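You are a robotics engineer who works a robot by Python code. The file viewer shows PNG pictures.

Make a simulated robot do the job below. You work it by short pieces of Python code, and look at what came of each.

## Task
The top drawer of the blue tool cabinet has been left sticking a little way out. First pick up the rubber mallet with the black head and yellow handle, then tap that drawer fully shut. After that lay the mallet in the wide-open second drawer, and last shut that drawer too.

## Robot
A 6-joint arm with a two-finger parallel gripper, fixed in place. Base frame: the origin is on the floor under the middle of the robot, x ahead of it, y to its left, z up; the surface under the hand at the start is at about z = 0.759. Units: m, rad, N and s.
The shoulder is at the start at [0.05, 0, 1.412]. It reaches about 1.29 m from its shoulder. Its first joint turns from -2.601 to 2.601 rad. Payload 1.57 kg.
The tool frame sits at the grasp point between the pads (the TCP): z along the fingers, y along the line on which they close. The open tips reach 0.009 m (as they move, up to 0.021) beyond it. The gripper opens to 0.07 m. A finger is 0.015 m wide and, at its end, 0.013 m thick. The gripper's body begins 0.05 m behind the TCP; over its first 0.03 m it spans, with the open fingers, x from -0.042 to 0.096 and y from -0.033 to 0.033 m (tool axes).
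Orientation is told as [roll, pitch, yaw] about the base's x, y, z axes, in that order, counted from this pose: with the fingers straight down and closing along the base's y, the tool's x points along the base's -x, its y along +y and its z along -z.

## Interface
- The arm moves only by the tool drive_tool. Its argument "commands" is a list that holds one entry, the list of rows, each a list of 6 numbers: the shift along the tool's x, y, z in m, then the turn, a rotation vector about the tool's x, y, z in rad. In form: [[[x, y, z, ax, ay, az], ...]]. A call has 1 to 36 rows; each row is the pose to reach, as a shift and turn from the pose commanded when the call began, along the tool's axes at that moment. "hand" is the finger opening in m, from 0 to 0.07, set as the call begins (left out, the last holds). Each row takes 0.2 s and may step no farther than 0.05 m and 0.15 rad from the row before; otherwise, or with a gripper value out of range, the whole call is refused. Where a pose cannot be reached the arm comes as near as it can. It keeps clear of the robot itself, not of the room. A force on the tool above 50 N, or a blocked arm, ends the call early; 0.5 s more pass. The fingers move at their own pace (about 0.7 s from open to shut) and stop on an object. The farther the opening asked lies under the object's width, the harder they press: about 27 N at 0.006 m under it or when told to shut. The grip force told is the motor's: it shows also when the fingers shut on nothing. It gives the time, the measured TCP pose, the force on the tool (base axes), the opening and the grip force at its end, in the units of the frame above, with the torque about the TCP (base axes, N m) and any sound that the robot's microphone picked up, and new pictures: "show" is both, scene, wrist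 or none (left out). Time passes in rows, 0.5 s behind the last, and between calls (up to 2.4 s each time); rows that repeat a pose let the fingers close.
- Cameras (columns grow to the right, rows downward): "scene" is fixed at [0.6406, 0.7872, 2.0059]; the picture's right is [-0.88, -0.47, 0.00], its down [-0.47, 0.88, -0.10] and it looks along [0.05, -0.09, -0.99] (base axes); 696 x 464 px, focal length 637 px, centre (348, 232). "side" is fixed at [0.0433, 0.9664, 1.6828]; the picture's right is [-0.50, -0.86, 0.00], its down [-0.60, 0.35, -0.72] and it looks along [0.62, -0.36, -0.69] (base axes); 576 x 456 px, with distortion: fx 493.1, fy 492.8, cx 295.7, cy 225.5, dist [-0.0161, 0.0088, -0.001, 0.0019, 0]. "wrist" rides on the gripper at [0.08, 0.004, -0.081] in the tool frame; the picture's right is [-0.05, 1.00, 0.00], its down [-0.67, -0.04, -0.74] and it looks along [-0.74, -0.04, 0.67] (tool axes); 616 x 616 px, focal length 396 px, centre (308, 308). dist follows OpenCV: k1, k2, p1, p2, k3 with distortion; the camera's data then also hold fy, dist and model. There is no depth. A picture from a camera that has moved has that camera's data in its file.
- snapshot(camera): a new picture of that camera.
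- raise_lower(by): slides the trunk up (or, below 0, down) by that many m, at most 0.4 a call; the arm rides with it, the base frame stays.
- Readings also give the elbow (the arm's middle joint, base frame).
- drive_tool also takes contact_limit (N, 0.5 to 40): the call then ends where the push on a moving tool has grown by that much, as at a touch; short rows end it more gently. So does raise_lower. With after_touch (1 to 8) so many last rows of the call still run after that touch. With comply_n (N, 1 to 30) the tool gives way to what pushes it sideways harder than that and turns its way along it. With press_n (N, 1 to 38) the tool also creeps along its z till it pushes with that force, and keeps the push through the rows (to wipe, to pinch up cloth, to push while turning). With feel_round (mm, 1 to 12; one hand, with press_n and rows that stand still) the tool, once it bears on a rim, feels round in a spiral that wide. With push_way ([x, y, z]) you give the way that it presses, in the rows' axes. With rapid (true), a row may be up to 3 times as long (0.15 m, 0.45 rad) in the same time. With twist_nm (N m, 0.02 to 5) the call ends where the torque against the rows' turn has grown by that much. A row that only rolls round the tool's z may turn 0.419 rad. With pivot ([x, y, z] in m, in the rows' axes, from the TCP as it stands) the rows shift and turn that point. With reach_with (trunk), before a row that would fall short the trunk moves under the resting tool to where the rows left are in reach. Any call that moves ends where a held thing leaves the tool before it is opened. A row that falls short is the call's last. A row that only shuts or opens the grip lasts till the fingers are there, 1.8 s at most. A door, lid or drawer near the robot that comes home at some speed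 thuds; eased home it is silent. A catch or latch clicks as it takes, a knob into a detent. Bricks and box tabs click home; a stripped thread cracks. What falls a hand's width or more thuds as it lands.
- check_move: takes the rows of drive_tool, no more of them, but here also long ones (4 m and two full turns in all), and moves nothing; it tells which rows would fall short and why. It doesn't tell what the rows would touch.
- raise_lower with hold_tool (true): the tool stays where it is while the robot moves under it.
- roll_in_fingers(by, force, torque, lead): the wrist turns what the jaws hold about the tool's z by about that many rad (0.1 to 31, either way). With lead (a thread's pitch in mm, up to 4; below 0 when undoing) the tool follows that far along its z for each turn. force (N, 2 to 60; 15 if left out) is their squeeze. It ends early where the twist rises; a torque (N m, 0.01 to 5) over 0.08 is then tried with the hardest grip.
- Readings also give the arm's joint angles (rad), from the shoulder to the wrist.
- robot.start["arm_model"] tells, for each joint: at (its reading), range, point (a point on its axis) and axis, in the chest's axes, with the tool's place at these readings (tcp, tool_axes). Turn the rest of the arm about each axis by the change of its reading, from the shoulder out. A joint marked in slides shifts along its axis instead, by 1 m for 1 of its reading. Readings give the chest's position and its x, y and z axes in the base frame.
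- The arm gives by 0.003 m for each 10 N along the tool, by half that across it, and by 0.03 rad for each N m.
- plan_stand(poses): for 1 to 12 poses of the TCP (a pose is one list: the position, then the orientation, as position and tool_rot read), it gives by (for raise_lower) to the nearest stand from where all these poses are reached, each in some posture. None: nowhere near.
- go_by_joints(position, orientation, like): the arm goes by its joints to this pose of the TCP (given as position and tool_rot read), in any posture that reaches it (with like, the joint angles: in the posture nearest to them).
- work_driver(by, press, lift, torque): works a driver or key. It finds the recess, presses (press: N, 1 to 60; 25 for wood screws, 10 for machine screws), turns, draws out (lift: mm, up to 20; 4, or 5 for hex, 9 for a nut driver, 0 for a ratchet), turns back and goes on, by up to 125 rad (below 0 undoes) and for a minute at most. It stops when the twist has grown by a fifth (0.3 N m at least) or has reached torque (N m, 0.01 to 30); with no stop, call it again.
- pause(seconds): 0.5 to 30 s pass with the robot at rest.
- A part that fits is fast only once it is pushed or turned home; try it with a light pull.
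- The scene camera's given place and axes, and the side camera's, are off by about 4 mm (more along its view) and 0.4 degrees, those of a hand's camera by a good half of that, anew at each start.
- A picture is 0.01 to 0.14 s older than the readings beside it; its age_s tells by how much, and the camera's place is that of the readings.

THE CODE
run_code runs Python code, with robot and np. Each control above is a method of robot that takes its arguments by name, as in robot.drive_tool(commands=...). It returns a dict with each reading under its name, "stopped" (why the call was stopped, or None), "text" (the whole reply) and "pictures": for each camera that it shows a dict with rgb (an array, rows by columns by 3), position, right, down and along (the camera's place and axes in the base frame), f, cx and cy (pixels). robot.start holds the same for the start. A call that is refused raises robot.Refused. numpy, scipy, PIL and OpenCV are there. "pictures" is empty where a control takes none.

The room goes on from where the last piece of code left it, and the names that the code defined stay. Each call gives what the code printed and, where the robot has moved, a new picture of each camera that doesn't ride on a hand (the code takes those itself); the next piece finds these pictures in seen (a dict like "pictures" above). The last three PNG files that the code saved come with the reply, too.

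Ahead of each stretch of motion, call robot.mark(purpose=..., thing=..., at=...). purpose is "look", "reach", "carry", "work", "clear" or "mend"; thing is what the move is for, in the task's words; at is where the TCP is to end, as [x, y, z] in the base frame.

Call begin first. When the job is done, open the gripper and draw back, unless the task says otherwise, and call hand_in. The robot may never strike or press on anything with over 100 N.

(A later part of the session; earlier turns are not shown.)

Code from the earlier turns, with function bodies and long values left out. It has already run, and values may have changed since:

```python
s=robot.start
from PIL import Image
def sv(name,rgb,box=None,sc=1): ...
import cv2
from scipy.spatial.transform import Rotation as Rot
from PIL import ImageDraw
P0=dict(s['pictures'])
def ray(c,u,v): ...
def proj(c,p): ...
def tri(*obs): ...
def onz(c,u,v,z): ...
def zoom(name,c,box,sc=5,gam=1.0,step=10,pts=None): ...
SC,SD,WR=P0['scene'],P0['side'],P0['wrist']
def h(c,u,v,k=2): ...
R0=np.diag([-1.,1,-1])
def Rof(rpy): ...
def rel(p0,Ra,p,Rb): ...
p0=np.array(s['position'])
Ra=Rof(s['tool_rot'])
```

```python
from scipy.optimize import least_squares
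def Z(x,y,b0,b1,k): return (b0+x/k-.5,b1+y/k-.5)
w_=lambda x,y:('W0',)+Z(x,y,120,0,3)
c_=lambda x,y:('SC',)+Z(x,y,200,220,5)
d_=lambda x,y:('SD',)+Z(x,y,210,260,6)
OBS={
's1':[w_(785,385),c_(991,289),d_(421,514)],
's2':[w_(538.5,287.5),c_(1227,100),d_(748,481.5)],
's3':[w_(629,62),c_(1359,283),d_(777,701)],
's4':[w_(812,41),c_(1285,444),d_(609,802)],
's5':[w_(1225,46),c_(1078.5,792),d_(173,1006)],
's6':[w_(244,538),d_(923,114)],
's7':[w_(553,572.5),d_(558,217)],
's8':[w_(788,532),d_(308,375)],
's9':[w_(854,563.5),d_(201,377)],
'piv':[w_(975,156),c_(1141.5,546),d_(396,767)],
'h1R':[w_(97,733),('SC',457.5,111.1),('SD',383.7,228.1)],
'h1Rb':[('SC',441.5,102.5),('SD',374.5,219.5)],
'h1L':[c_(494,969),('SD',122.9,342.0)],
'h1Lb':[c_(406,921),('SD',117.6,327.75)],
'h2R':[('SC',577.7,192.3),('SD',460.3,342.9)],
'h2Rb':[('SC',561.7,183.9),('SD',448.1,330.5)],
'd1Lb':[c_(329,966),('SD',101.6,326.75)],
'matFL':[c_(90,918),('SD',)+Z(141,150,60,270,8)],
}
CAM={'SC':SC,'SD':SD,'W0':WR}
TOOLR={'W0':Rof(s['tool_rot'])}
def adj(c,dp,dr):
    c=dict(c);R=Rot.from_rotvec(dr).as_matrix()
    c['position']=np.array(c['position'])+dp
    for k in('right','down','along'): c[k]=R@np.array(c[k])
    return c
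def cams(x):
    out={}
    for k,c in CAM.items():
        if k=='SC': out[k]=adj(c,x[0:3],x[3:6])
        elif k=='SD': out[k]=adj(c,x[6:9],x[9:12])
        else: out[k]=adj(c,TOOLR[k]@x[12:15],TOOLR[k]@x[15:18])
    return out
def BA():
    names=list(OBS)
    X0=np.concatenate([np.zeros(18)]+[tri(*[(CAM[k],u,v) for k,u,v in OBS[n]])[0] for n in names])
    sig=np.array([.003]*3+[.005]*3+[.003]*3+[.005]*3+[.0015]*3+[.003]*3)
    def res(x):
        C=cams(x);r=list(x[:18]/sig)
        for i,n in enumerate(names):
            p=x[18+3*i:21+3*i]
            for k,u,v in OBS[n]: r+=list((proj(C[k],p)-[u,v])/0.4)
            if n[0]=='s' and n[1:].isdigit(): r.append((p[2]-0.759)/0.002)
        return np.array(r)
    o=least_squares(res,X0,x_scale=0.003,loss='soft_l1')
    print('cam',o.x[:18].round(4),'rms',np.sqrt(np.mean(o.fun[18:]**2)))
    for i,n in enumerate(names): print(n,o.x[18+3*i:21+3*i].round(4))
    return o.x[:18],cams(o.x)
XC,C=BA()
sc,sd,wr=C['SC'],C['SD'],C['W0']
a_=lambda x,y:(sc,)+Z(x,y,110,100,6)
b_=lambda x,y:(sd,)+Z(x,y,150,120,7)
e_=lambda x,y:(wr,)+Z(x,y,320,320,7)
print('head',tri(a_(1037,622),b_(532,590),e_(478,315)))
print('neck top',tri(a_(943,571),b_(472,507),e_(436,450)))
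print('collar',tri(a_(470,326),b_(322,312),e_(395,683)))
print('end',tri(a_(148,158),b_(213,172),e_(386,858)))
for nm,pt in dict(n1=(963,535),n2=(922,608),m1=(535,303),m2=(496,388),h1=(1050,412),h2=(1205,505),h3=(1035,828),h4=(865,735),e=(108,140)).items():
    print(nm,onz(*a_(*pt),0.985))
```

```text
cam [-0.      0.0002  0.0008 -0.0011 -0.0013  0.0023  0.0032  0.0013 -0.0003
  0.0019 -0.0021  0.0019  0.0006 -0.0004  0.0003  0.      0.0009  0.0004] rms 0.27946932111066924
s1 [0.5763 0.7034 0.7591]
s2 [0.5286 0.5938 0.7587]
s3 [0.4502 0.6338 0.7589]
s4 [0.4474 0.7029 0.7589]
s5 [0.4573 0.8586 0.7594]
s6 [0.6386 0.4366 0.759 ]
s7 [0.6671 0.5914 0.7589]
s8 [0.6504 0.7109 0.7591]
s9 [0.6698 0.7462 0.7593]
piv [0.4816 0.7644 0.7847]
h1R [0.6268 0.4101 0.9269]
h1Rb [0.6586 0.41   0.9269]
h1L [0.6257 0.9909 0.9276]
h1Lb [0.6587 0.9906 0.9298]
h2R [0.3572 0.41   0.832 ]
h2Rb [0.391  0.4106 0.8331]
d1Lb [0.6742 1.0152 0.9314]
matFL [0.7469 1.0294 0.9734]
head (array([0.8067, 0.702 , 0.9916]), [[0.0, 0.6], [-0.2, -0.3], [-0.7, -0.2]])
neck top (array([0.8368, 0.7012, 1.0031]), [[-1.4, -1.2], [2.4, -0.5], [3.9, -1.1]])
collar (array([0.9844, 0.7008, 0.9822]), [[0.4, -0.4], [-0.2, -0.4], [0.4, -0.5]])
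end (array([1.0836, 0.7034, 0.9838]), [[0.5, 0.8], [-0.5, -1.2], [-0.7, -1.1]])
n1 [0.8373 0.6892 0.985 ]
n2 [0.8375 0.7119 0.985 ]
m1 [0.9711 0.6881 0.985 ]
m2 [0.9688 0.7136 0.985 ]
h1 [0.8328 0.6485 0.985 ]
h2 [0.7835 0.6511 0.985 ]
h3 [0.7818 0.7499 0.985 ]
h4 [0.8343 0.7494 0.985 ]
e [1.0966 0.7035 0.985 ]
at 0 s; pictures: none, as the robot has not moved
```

```python
ST={'p':np.array(s['position']),'R':Rof([0,0,0])}
def brief(r):
    print({k:r.get(k) for k in('stopped','clock','position','tool_rot','wrist_force','ft_torque','width','grasp_force','joint angles')})
    ex=[l for l in r['text'].split('\n') if not l.startswith(('clock','position','tool_rot','wrist_force','ft_torque','width','grasp_force','joint angles','elbow','chest','trunk travel'))]
    if ex: print('  ',ex)
def ease(n,a=0.3):
    t=(np.arange(n*50)+.5)/(n*50); v=np.minimum(1,np.minimum(t,1-t)/a); c=np.cumsum(v)/v.sum()
    return c[49::50]
def line(p,R=None,n=None,vmax=0.042,wmax=0.13):
    p=np.array(p,float);R=ST['R'] if R is None else R
    d=np.array(rel(ST['p'],ST['R'],p,R))
    if n is None: n=int(max(2,np.ceil(max(np.linalg.norm(d[:3])/vmax,np.linalg.norm(d[3:])/wmax)/0.7)))
    return [[float(x) for x in d*t] for t in ease(n)]
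def drive(rows,R=None,**kw):
    r=robot.drive_tool(commands=[rows],**kw)
    ST['R']=ST['R']@Rot.from_rotvec(rows[-1][3:]).as_matrix()
    ST['p']=np.array(r['position']); brief(r); return r
def lift(by,**kw):
    r=robot.raise_lower(by=float(by),**kw); ST['p']=np.array(r['position']); brief(r); return r
G=np.array([0.857,0.701,0.992])
rows=line([G[0],G[1],ST['p'][2]])
print(len(rows),robot.check_move(commands=[rows])['text'])
robot.mark(purpose='reach',thing='rubber mallet',at=G.tolist())
r=drive(rows,hand=0.052,show='wrist')
W1=r['pictures']['wrist']
r=lift(1.05-ST['p'][2])
W2=robot.snapshot(camera='wrist')['pictures']['wrist']
sv('a.png',W1['rgb'],sc=1.5);sv('b.png',W2['rgb'],sc=1.5)
```

```text
16 every row is in reach
{'stopped': None, 'clock': 3.5, 'position': [0.8565, 0.7001, 1.2248], 'tool_rot': [-0.001, 0.003, 0.001], 'wrist_force': [0.2, -0.1, 0.5], 'ft_torque': [0.03, 0.01, -0.02], 'width': 0.0514, 'grasp_force': 0.0, 'joint angles': [-0.716, 0.0, 0.291, 0.297, 0.0, -1.573, 0.716]}
   ["joints allow a turn about the tool's z of: [2.269, -3.665]"]
{'stopped': None, 'clock': 6.0, 'position': [0.8563, 0.6998, 1.0515], 'tool_rot': [-0.001, 0.001, 0.001], 'wrist_force': [-0.7, 0.3, -0.1], 'ft_torque': [0.01, -0.01, -0.01], 'width': 0.0514, 'grasp_force': 0.0, 'joint angles': [-0.716, 0.0, 0.291, 0.297, 0.0, -1.571, 0.716]}
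at 6 s; pictures: scene, side, a.png, b.png
```

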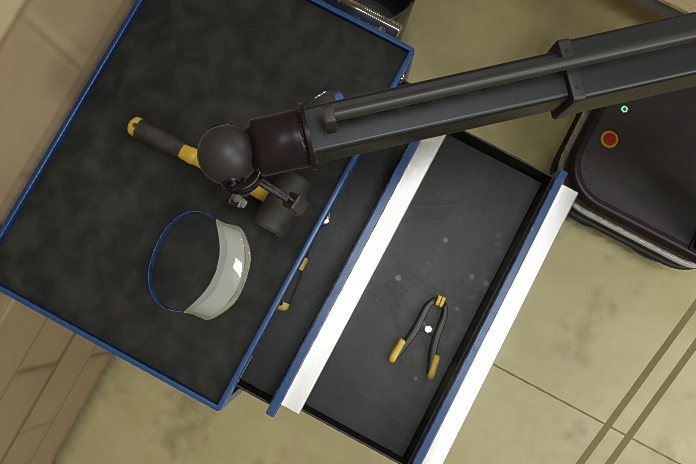

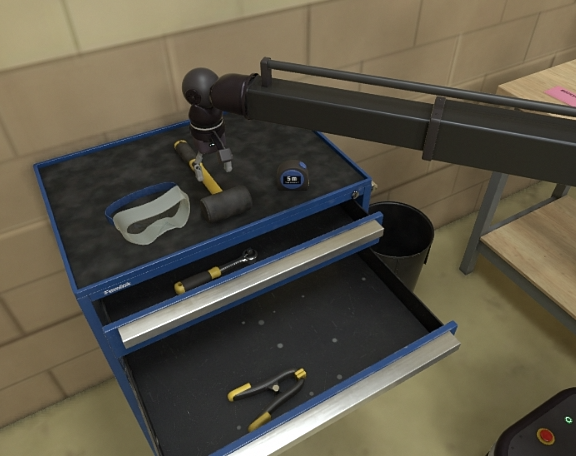

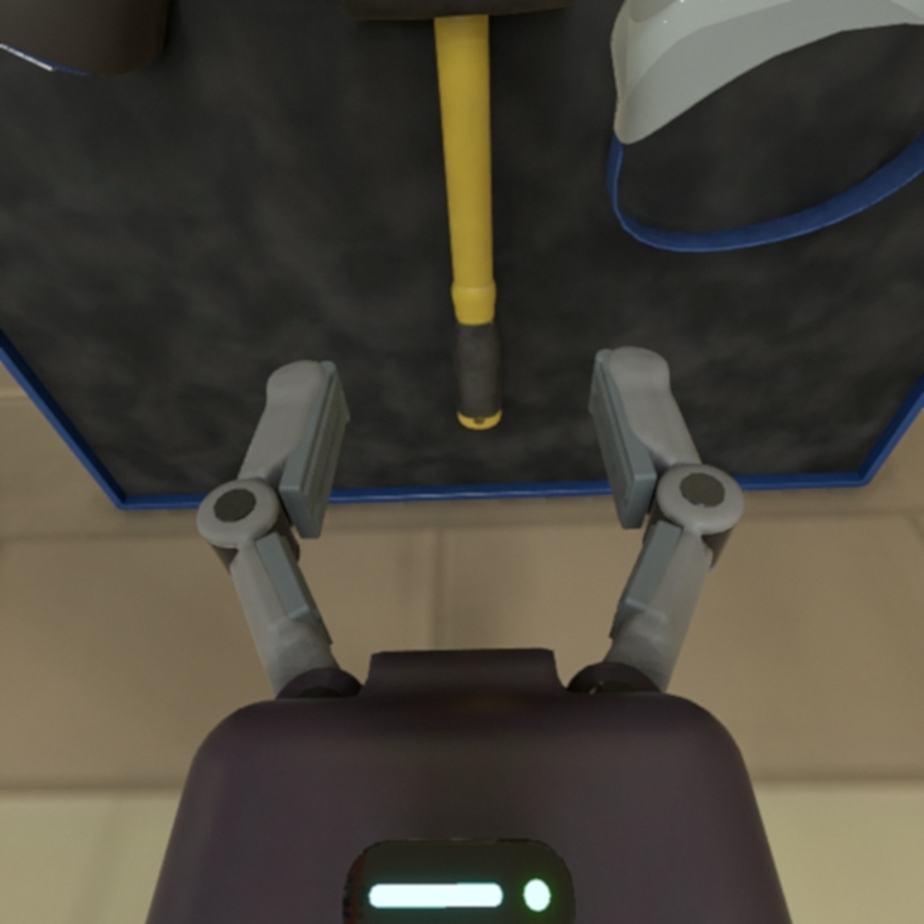

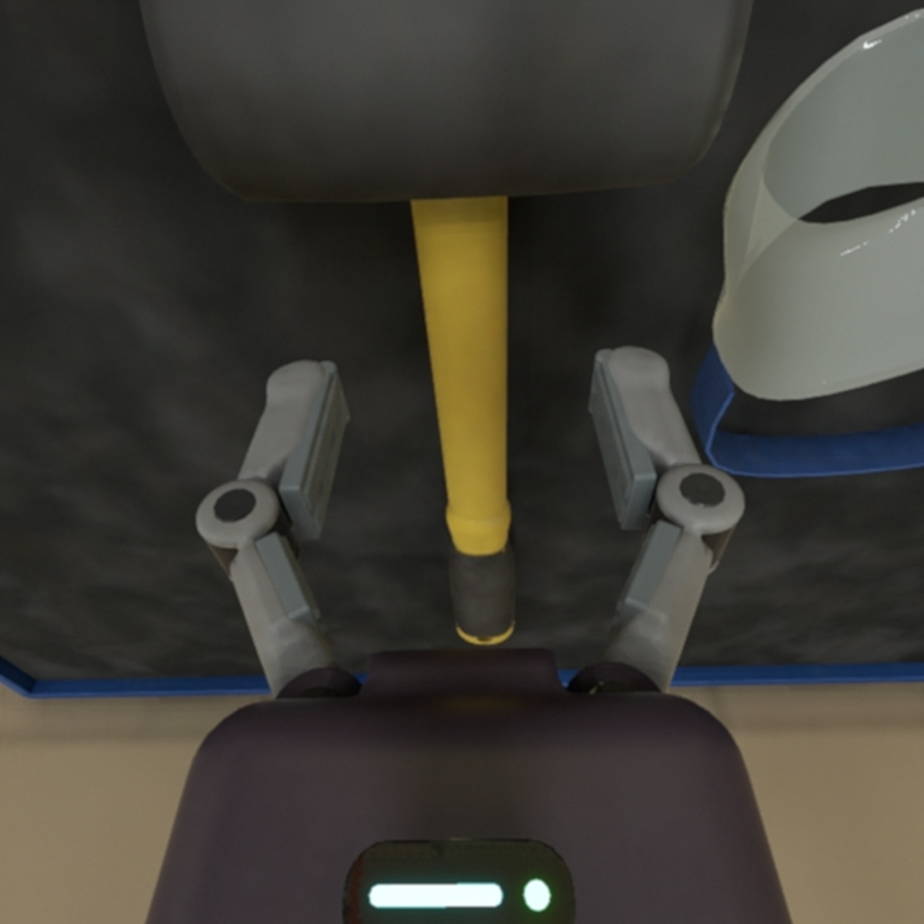

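```python
def wadj(c,R): return adj(c,R@XC[12:15],R@XC[15:18])
w1=wadj(W1,ST['R']);w2=wadj(W2,ST['R'])
print('collar end top',tri(h(w1,476,323,1.5),h(w2,480,554,1.5)))
print('hole',tri(h(w1,479,420,1.5),h(w2,485,638,1.5),a_(149,151)))
print('mat back R',tri(h(w1,125,496,1.5),h(w2,35,680,1.5)))
for z in(0.985,0.989,0.993):
    print(z,[onz(*h(w2,u,v,1.5),z) for u,v in((411,200),(508,197),(430,350),(507,350))])
    print(z,[onz(*h(w1,u,v,1.5),z) for u,v in((434,17),(489,15),(445,180),(491,180))])
for u,v in((726,250),(714,330)): print('goggles',onz(*h(w2,u,v,1.5),1.0),onz(*h(w2,u,v,1.5),0.97))
print(proj(w2,ST['p'])*1.5, proj(w2,[0.856,0.70,0.989])*1.5)
```

```text
collar end top (array([1.0001, 0.6996, 0.9847]), [[-0.1, 0.0], [0.2, -0.0]])
hole (array([1.0862, 0.6998, 0.9838]), [[0.7, -0.7], [0.2, 0.4], [0.1, -0.7]])
mat back R (array([1.1956, 0.3631, 0.9561]), [[-0.1, -0.0], [0.1, 0.0]])
0.985 [array([0.8412, 0.6874, 0.985 ]), array([0.8417, 0.7112, 0.985 ]), array([0.8869, 0.6878, 0.985 ]), array([0.8882, 0.7111, 0.985 ])]
0.985 [array([0.839 , 0.6867, 0.985 ]), array([0.8395, 0.7109, 0.985 ]), array([0.9094, 0.6864, 0.985 ]), array([0.9106, 0.7107, 0.985 ])]
0.989 [array([0.8394, 0.6879, 0.989 ]), array([0.8399, 0.711 , 0.989 ]), array([0.8839, 0.6882, 0.989 ]), array([0.8851, 0.7109, 0.989 ])]
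0.989 [array([0.8382, 0.6869, 0.989 ]), array([0.8387, 0.7108, 0.989 ]), array([0.9077, 0.6866, 0.989 ]), array([0.9089, 0.7106, 0.989 ])]
0.993 [array([0.8376, 0.6883, 0.993 ]), array([0.8381, 0.7108, 0.993 ]), array([0.8808, 0.6887, 0.993 ]), array([0.882 , 0.7107, 0.993 ])]
0.993 [array([0.8374, 0.6871, 0.993 ]), array([0.8379, 0.7107, 0.993 ]), array([0.906 , 0.6868, 0.993 ]), array([0.9073, 0.7105, 0.993 ])]
goggles [0.8502 0.7617 1.    ] [0.8672 0.7751 0.97  ]
goggles [0.873  0.7648 1.    ] [0.8952 0.779  0.97  ]
[465.14780459 433.61489915] [464.92844821 260.99446414]
at 6 s; pictures: none, as the robot has not moved
```

```python
robot.mark(purpose='reach',thing='rubber mallet',at=[0.856,0.700,0.990])
r=lift(0.990-ST['p'][2])
r=drive([[0,0,0,0,0,0]],hand=0.0,show='wrist')
W3=r['pictures']['wrist']
sv('a.png',W3['rgb'],sc=1.5)
```

```text
{'stopped': None, 'clock': 7.3, 'position': [0.8566, 0.7012, 0.9898], 'tool_rot': [-0.001, 0.001, 0.001], 'wrist_force': [0.4, 0.7, -0.5], 'ft_torque': [-0.01, 0.03, 0.01], 'width': 0.0514, 'grasp_force': 0.1, 'joint angles': [-0.716, 0.0, 0.291, 0.297, 0.0, -1.571, 0.716]}
{'stopped': None, 'clock': 8.1, 'position': [0.8571, 0.6996, 0.9883], 'tool_rot': [-0.001, 0.001, 0.001], 'wrist_force': [-0.9, -0.7, 2.0], 'ft_torque': [-0.01, -0.03, -0.01], 'width': 0.0224, 'grasp_force': 26.7, 'joint angles': [-0.716, 0.0, 0.291, 0.297, 0.0, -1.571, 0.716]}
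   ['mean force: [0.09, -0.05, 0.79]', "joints allow a turn about the tool's z of: [2.269, -3.665]"]
at 8 s; pictures: scene, side, a.png
```

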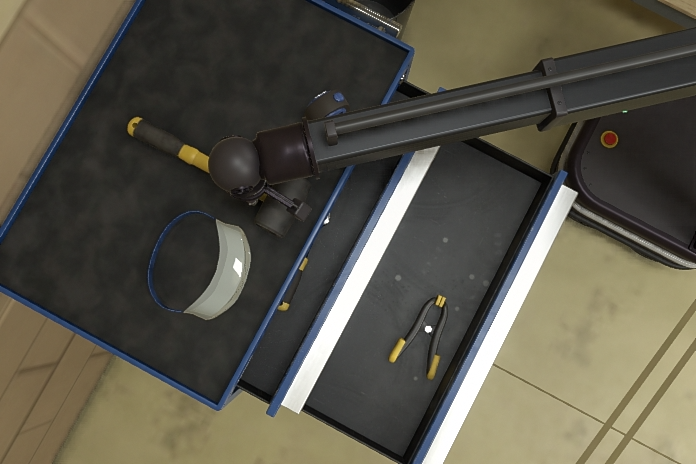

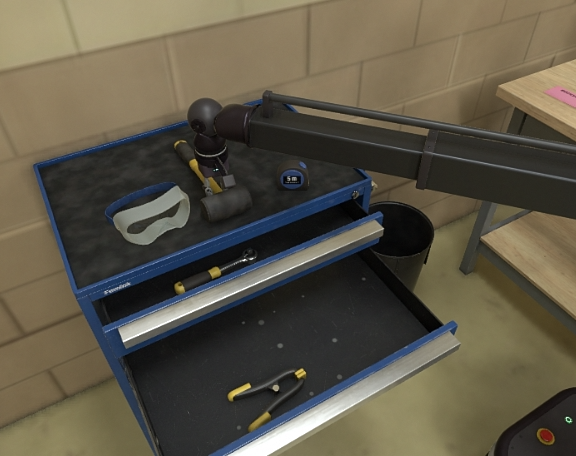

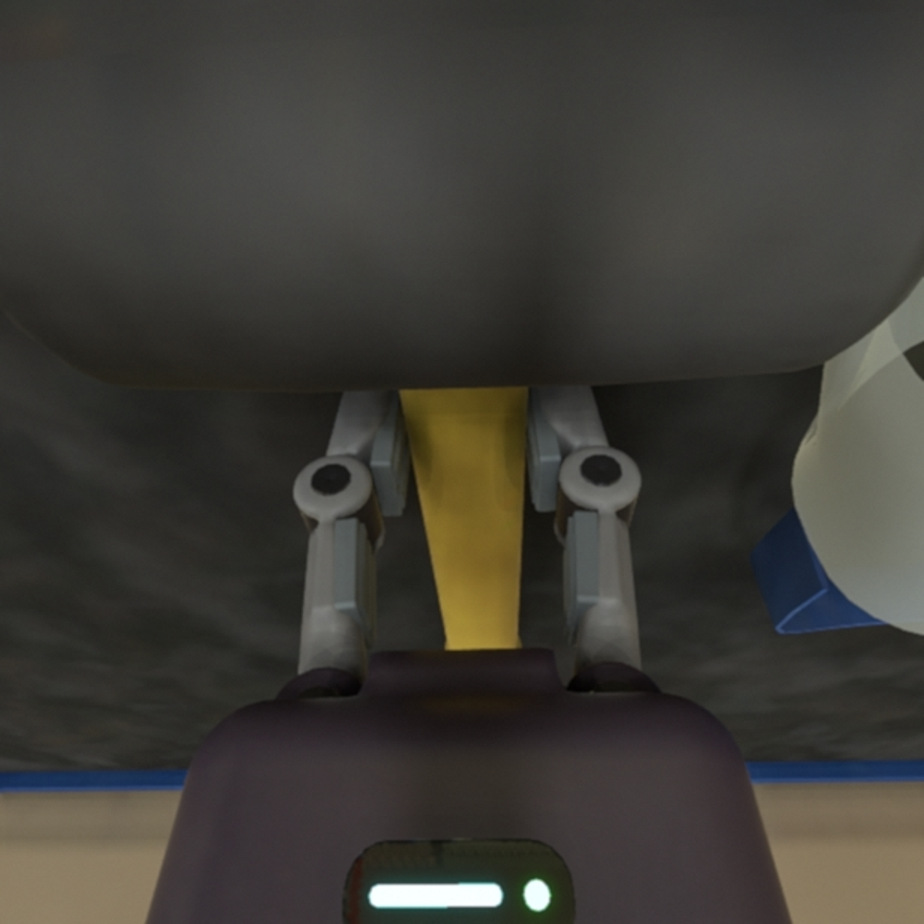

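```python
robot.mark(purpose='carry',thing='rubber mallet',at=[0.857,0.700,1.075])
r=lift(0.086)
W4=robot.snapshot(camera='wrist')['pictures']['wrist']
sv('a.png',W4['rgb'],sc=1.0)
S4=robot.snapshot(camera='side')['pictures']['side']
zoom('b.png',S4,(90,60,330,260),5,0.7)
print('goggle top',tri(h(sc,433,438),h(sd,355,371)))
```

```text
{'stopped': None, 'clock': 9.7, 'position': [0.8577, 0.701, 1.0757], 'tool_rot': [-0.003, 0.001, 0.001], 'wrist_force': [0.4, 0.6, -5.1], 'ft_torque': [-0.01, -0.06, 0.0], 'width': 0.0224, 'grasp_force': 26.6, 'joint angles': [-0.716, 0.0, 0.291, 0.297, -0.002, -1.571, 0.716]}
goggle top (array([0.8823, 0.7753, 1.019 ]), [[-0.7, 0.8], [0.8, -0.1]])
at 10 s; pictures: scene, side, a.png, b.png
```

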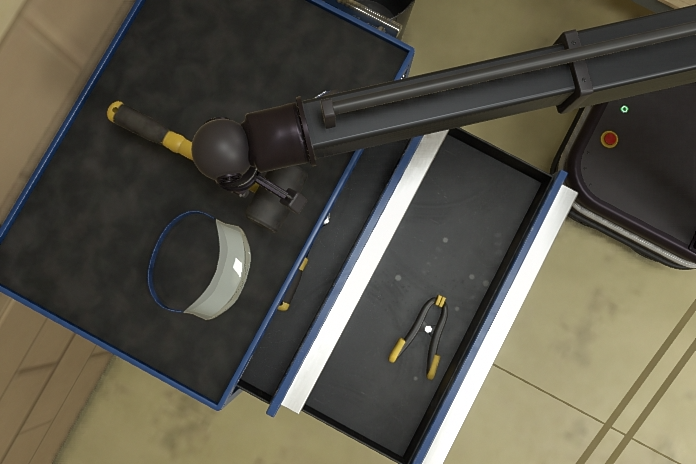

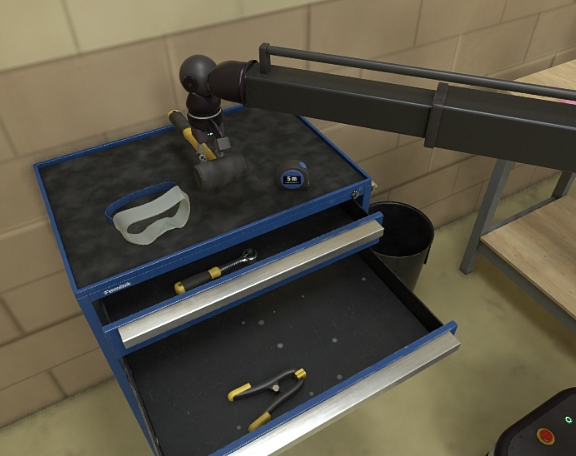

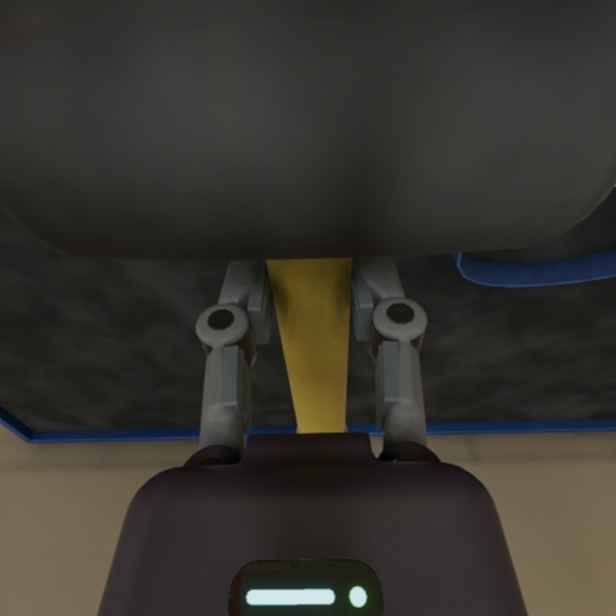

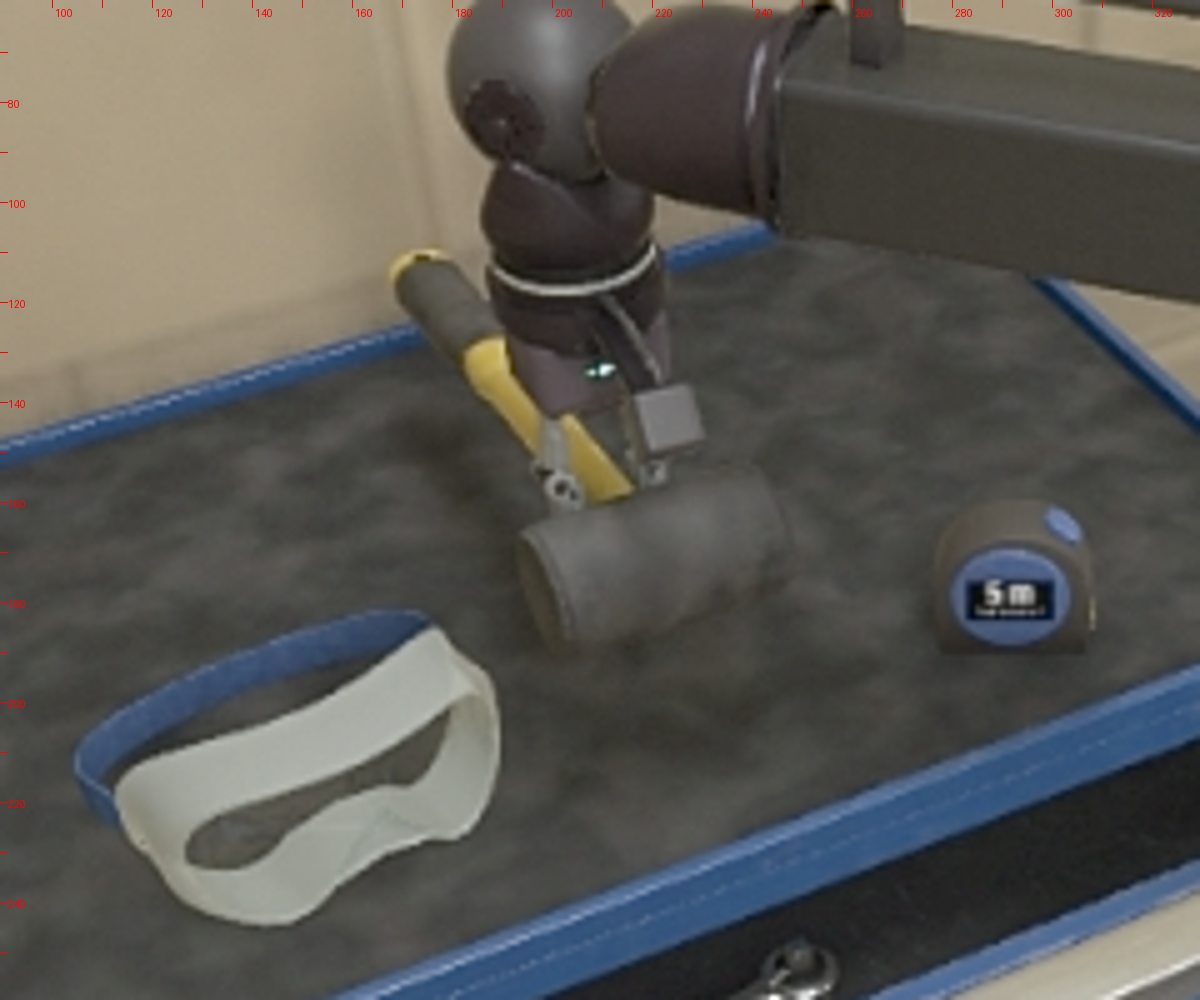

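```python
def onx(c,u,v,x):
    o,d=ray(c,u,v);return (o+d*(x-o[0])/d[0]).round(4)
print('pull lower edge',onx(sd,126.1,348.5,0.626),onx(sd,382.5,234.5,0.6265),'front lower',onx(sd,116.4,358.9,0.659))
print('cab front',onz(sc,413.9,47.9,0.972),onz(sc,219.5,409.5,0.972),tri((sc,218.5,410),(sd,74.25,294.1)))
T0=np.array([0.545,0.750,0.914])
rows=line([T0[0],T0[1],ST['p'][2]],Rof([0,0,np.pi/2]))
ck=robot.check_move(commands=[rows])['text'];print(len(rows),ck)
assert 'every row' in ck
robot.mark(purpose='carry',thing='rubber mallet',at=T0.tolist())
r=drive(rows)
r=lift(T0[2]-ST['p'][2])
W5=robot.snapshot(camera='wrist')['pictures']['wrist']
sv('a.png',W5['rgb'],sc=1.0)
S5=robot.snapshot(camera='side')['pictures']['side']
zoom('b.png',S5,(90,160,400,400),4,0.7)
C5=robot.snapshot(camera='scene')['pictures']['scene']
zoom('c.png',C5,(200,130,500,440),4,0.7)
```

```text
pull lower edge [0.626  0.9902 0.9055] [0.6265 0.4094 0.9066] front lower [0.659  1.015  0.8433]
cab front [0.742  0.3635 0.972 ] [0.7393 1.0364 0.972 ] (array([0.7406, 1.0385, 0.9687]), [[0.1, -0.1], [-0.1, -0.0]])
18 every row is in reach
{'stopped': None, 'clock': 13.5, 'position': [0.5433, 0.7515, 1.0759], 'tool_rot': [0.0, -0.001, 1.571], 'wrist_force': [0.0, 0.4, -4.5], 'ft_torque': [0.05, 0.0, 0.01], 'width': 0.0224, 'grasp_force': 27.1, 'joint angles': [-0.99, 0.0, 0.208, 0.211, 0.0, -1.571, -0.581]}
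   ["joints allow a turn about the tool's z of: [3.491, -2.269]"]
{'stopped': None, 'clock': 15.8, 'position': [0.5442, 0.7496, 0.9144], 'tool_rot': [0.0, -0.001, 1.569], 'wrist_force': [-0.3, -0.1, -4.8], 'ft_torque': [0.02, 0.0, -0.03], 'width': 0.0224, 'grasp_force': 26.7, 'joint angles': [-0.988, 0.0, 0.206, 0.211, 0.0, -1.571, -0.581]}
at 16 s; pictures: scene, side, a.png, b.png, c.png
```

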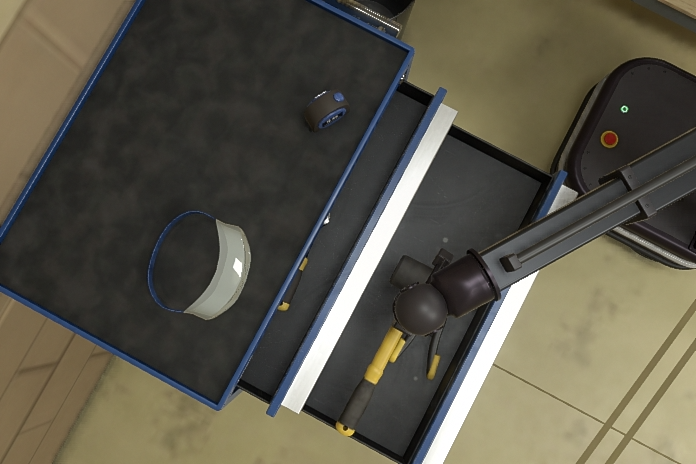

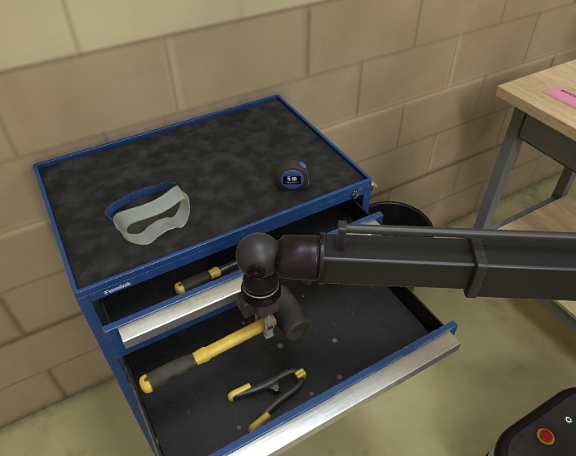

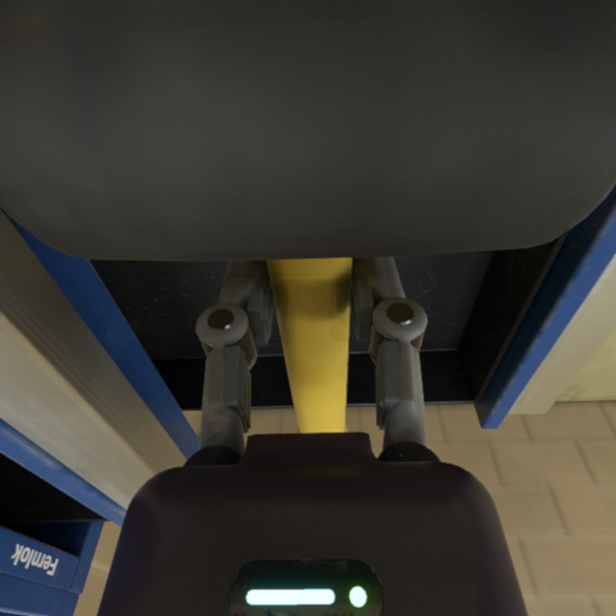

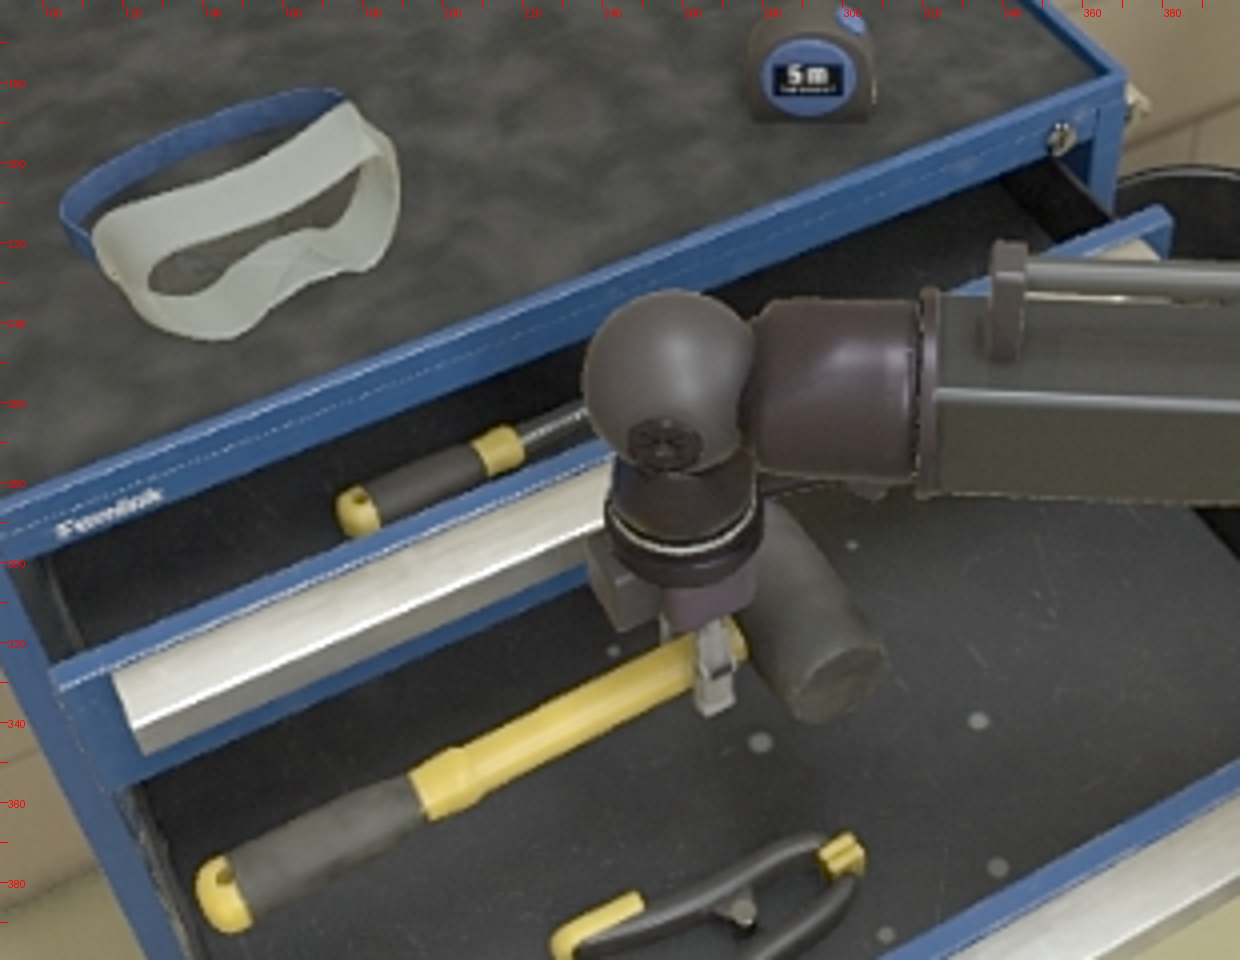

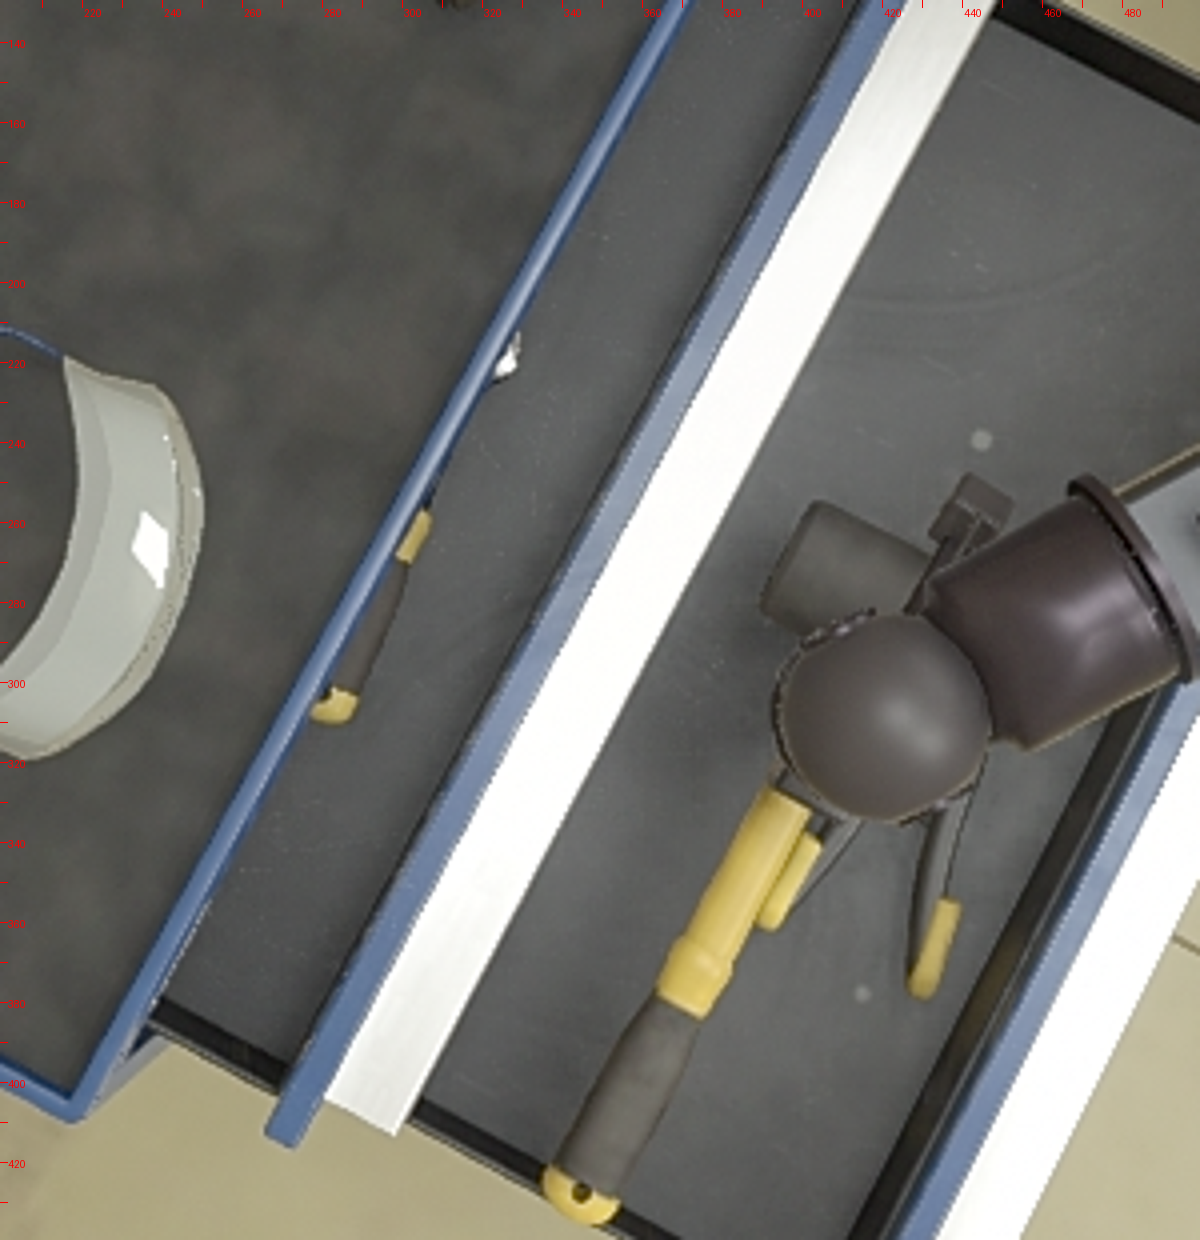

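```python
def xrows(ds): return [[float(v) for v in np.r_[ST['R'].T@np.array([d,0,0]),0,0,0]] for d in ds]
def pull_x(c,z=0.928,ys=(0.44,0.48,0.92,0.96),x0=0.58,x1=0.735):
    from scipy.ndimage import map_coordinates
    g=np.asarray(c['rgb']).astype(float)[...,0]; out=[]
    xs=np.arange(x0,x1,0.00025)
    for y in ys:
        uv=np.array([proj(sc,[x,y,z]) for x in xs]); val=map_coordinates(g,[uv[:,1],uv[:,0]],order=1)
        m=np.where(val>140)[0]
        out.append((round(float(xs[m[0]]),4),round(float(xs[m[-1]]),4)) if len(m) else None)
    return out
print('before',pull_x(SC))
robot.mark(purpose='work',thing='top drawer',at=[0.568,0.750,0.914])
r=drive(xrows([0.018,0.056,0.056,0.024]),show='both')
c=robot.snapshot(camera='scene')['pictures']['scene']
print('after',pull_x(c))
sv('a.png',r['pictures']['wrist']['rgb'])
zoom('c.png',c,(200,130,500,440),4,0.7)
```

```text
before [(0.6265, 0.6595), (0.6265, 0.6597), (0.6252, 0.6595), (0.6252, 0.6595)]
{'stopped': None, 'clock': 17.1, 'position': [0.5681, 0.7503, 0.9149], 'tool_rot': [-0.002, -0.001, 1.569], 'wrist_force': [0.4, 0.4, -4.9], 'ft_torque': [0.05, 0.03, 0.0], 'width': 0.0224, 'grasp_force': 26.8, 'joint angles': [-0.967, 0.0, 0.213, 0.218, -0.002, -1.569, -0.602]}
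   ["joints allow a turn about the tool's z of: [3.491, -2.269]"]
after [(0.6535, 0.6862), (0.6537, 0.6867), (0.6525, 0.6872), (0.6525, 0.6862)]
at 17 s; pictures: scene, side, a.png, c.png
```

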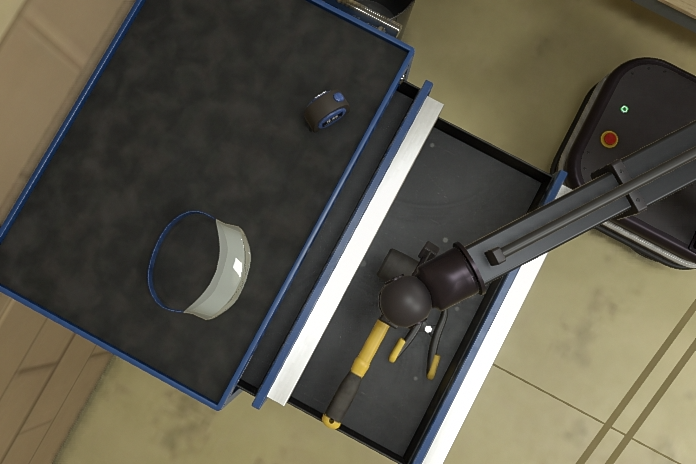

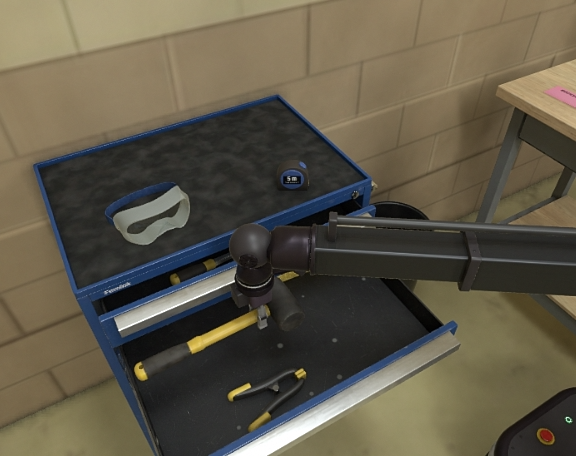

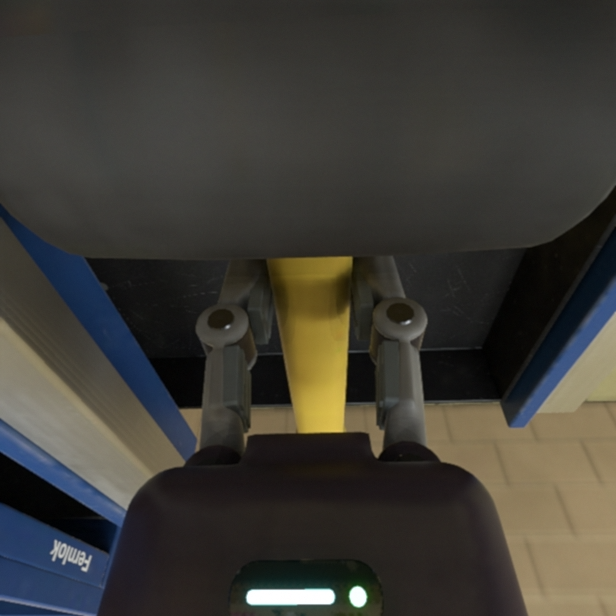

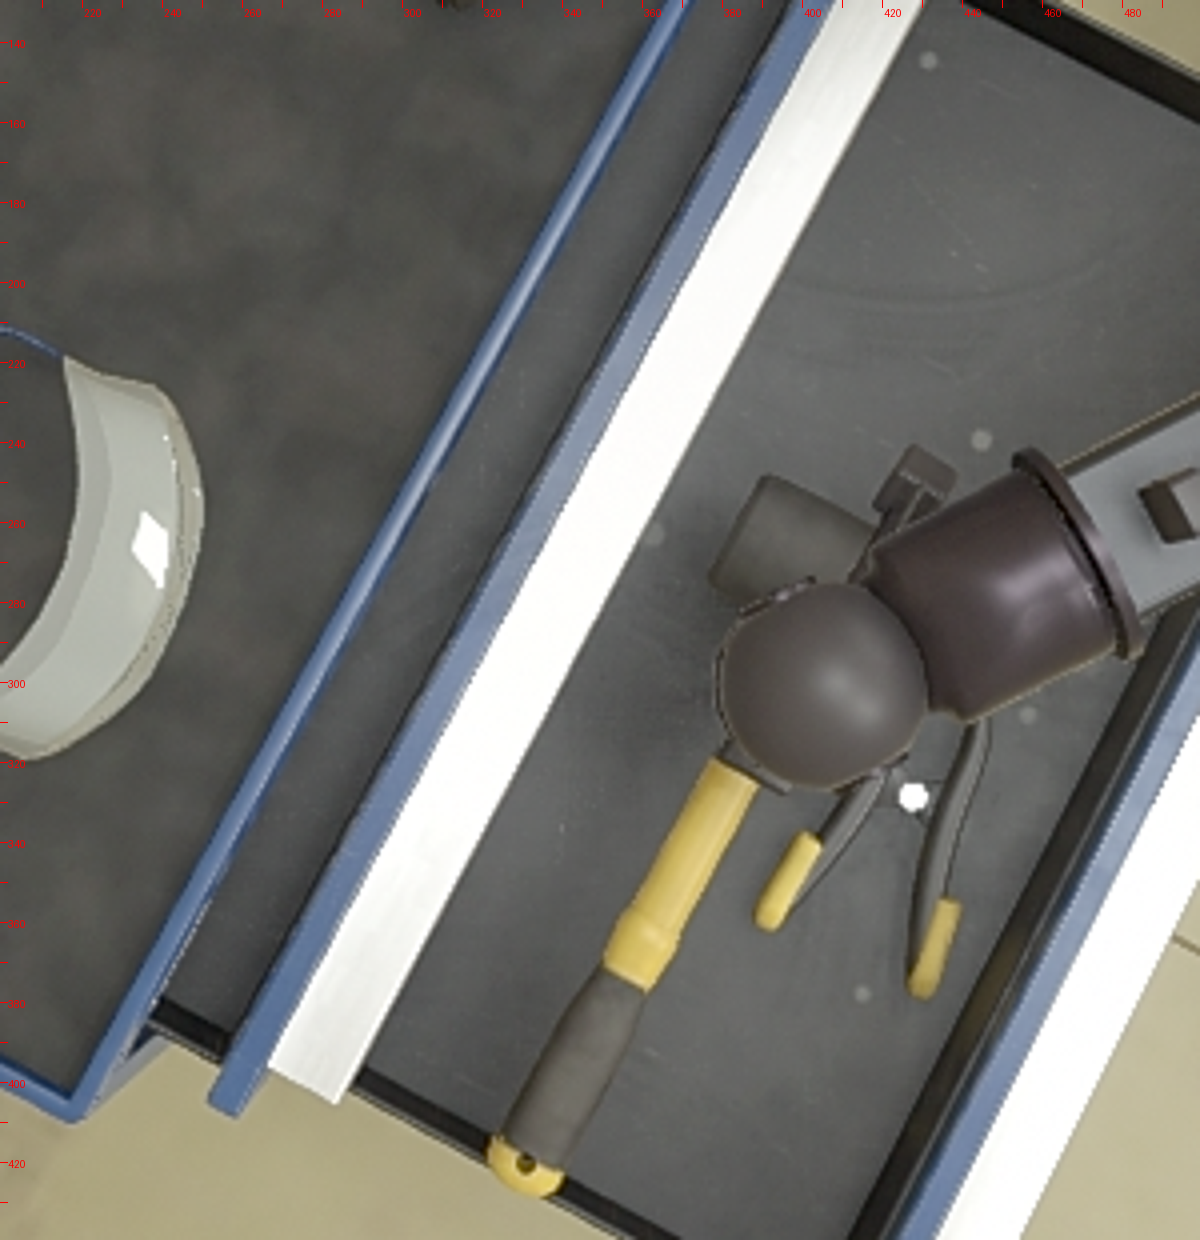

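```python
robot.mark(purpose='work',thing='top drawer',at=[0.597,0.750,0.914])
r=drive(xrows([0.022,0.061,0.061,0.029]),show='both')
c=robot.snapshot(camera='scene')['pictures']['scene']
print('after',pull_x(c))
sv('a.png',r['pictures']['wrist']['rgb'])
zoom('c.png',c,(200,130,500,440),4,0.7)
```

```text
{'stopped': None, 'clock': 18.4, 'position': [0.5972, 0.749, 0.9135], 'tool_rot': [-0.002, -0.001, 1.569], 'wrist_force': [-0.3, 0.5, -4.8], 'ft_torque': [0.03, -0.03, -0.01], 'width': 0.0224, 'grasp_force': 26.6, 'joint angles': [-0.941, 0.0, 0.222, 0.225, -0.002, -1.569, -0.627]}
   ["joints allow a turn about the tool's z of: [3.491, -2.269]"]
after [(0.683, 0.7155), (0.6832, 0.716), (0.682, 0.716), (0.6815, 0.7162)]
at 18 s; pictures: scene, side, a.png, c.png
```

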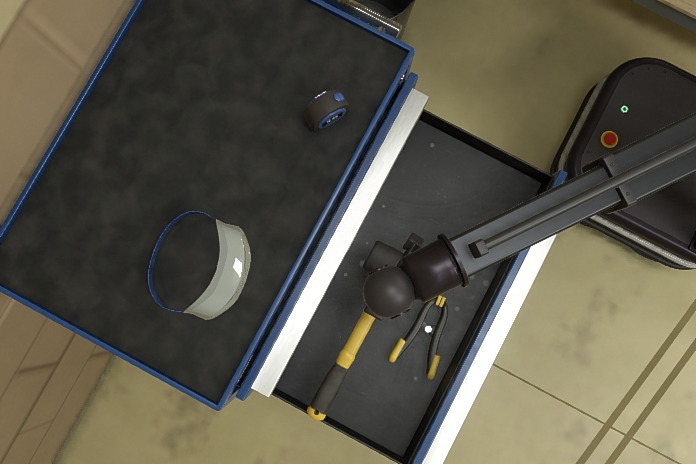

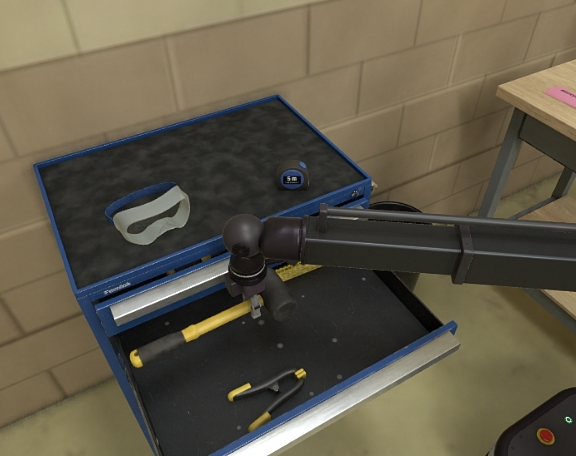

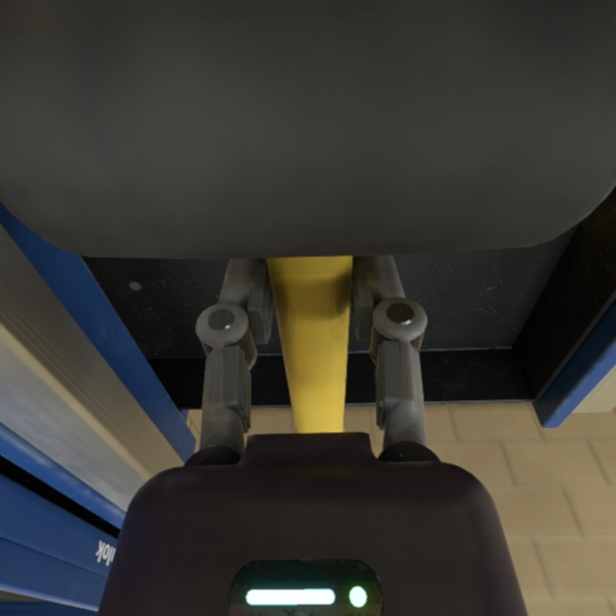

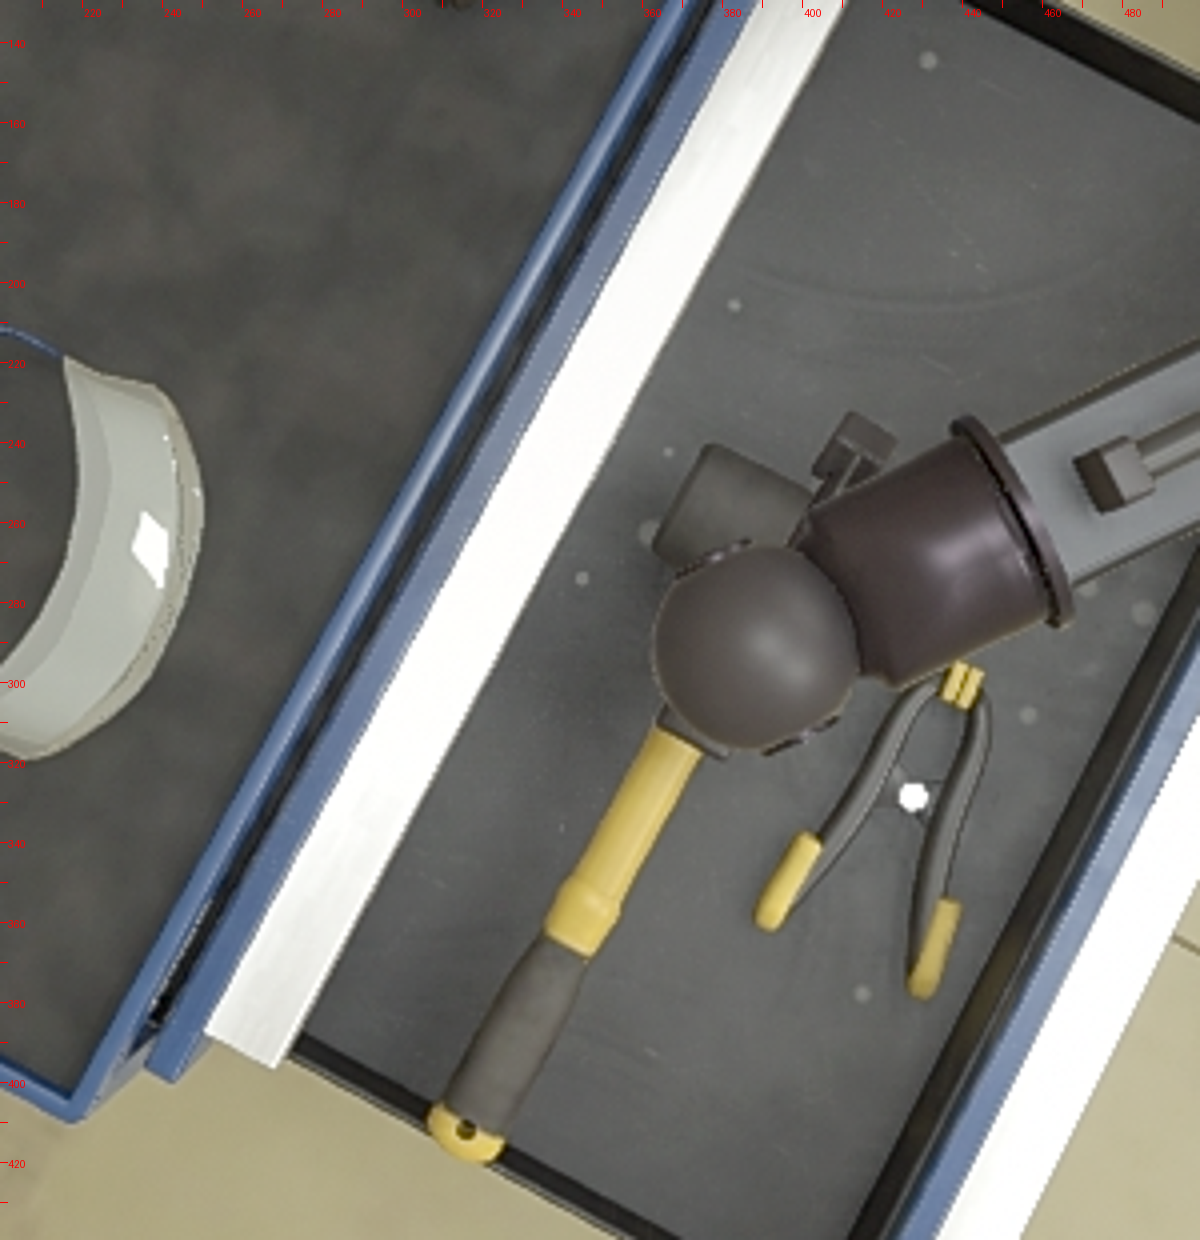

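```python
print('opening top-left',onx(sd,*Z(255,252,60,270,8),0.741))
print('opening right',onx(sd,*Z(1092,160,90,160,4),0.741))
print('front ends',onz(sc,439.5,86.3,0.931),onz(sc,446.9,89.9,0.931),onz(sc,*Z(329,966,200,220,5),0.931),onz(sc,*Z(368,988,200,220,5),0.931))
S6=robot.snapshot(camera='side')['pictures']['side']
zoom('a.png',S6,(60,270,200,400),8,0.7)
zoom('b.png',c,(370,30,470,130),9,0.7)
zoom('c.png',c,(200,340,300,430),9,0.7)
```

```text
opening top-left [0.741  1.017  0.9338]
opening right [0.741  0.3825 0.9129]
front ends [0.6747 0.3872 0.931 ] [0.6604 0.3869 0.931 ] [0.6741 1.0152 0.931 ] [0.6594 1.0153 0.931 ]
at 18 s; pictures: a.png, b.png, c.png
```

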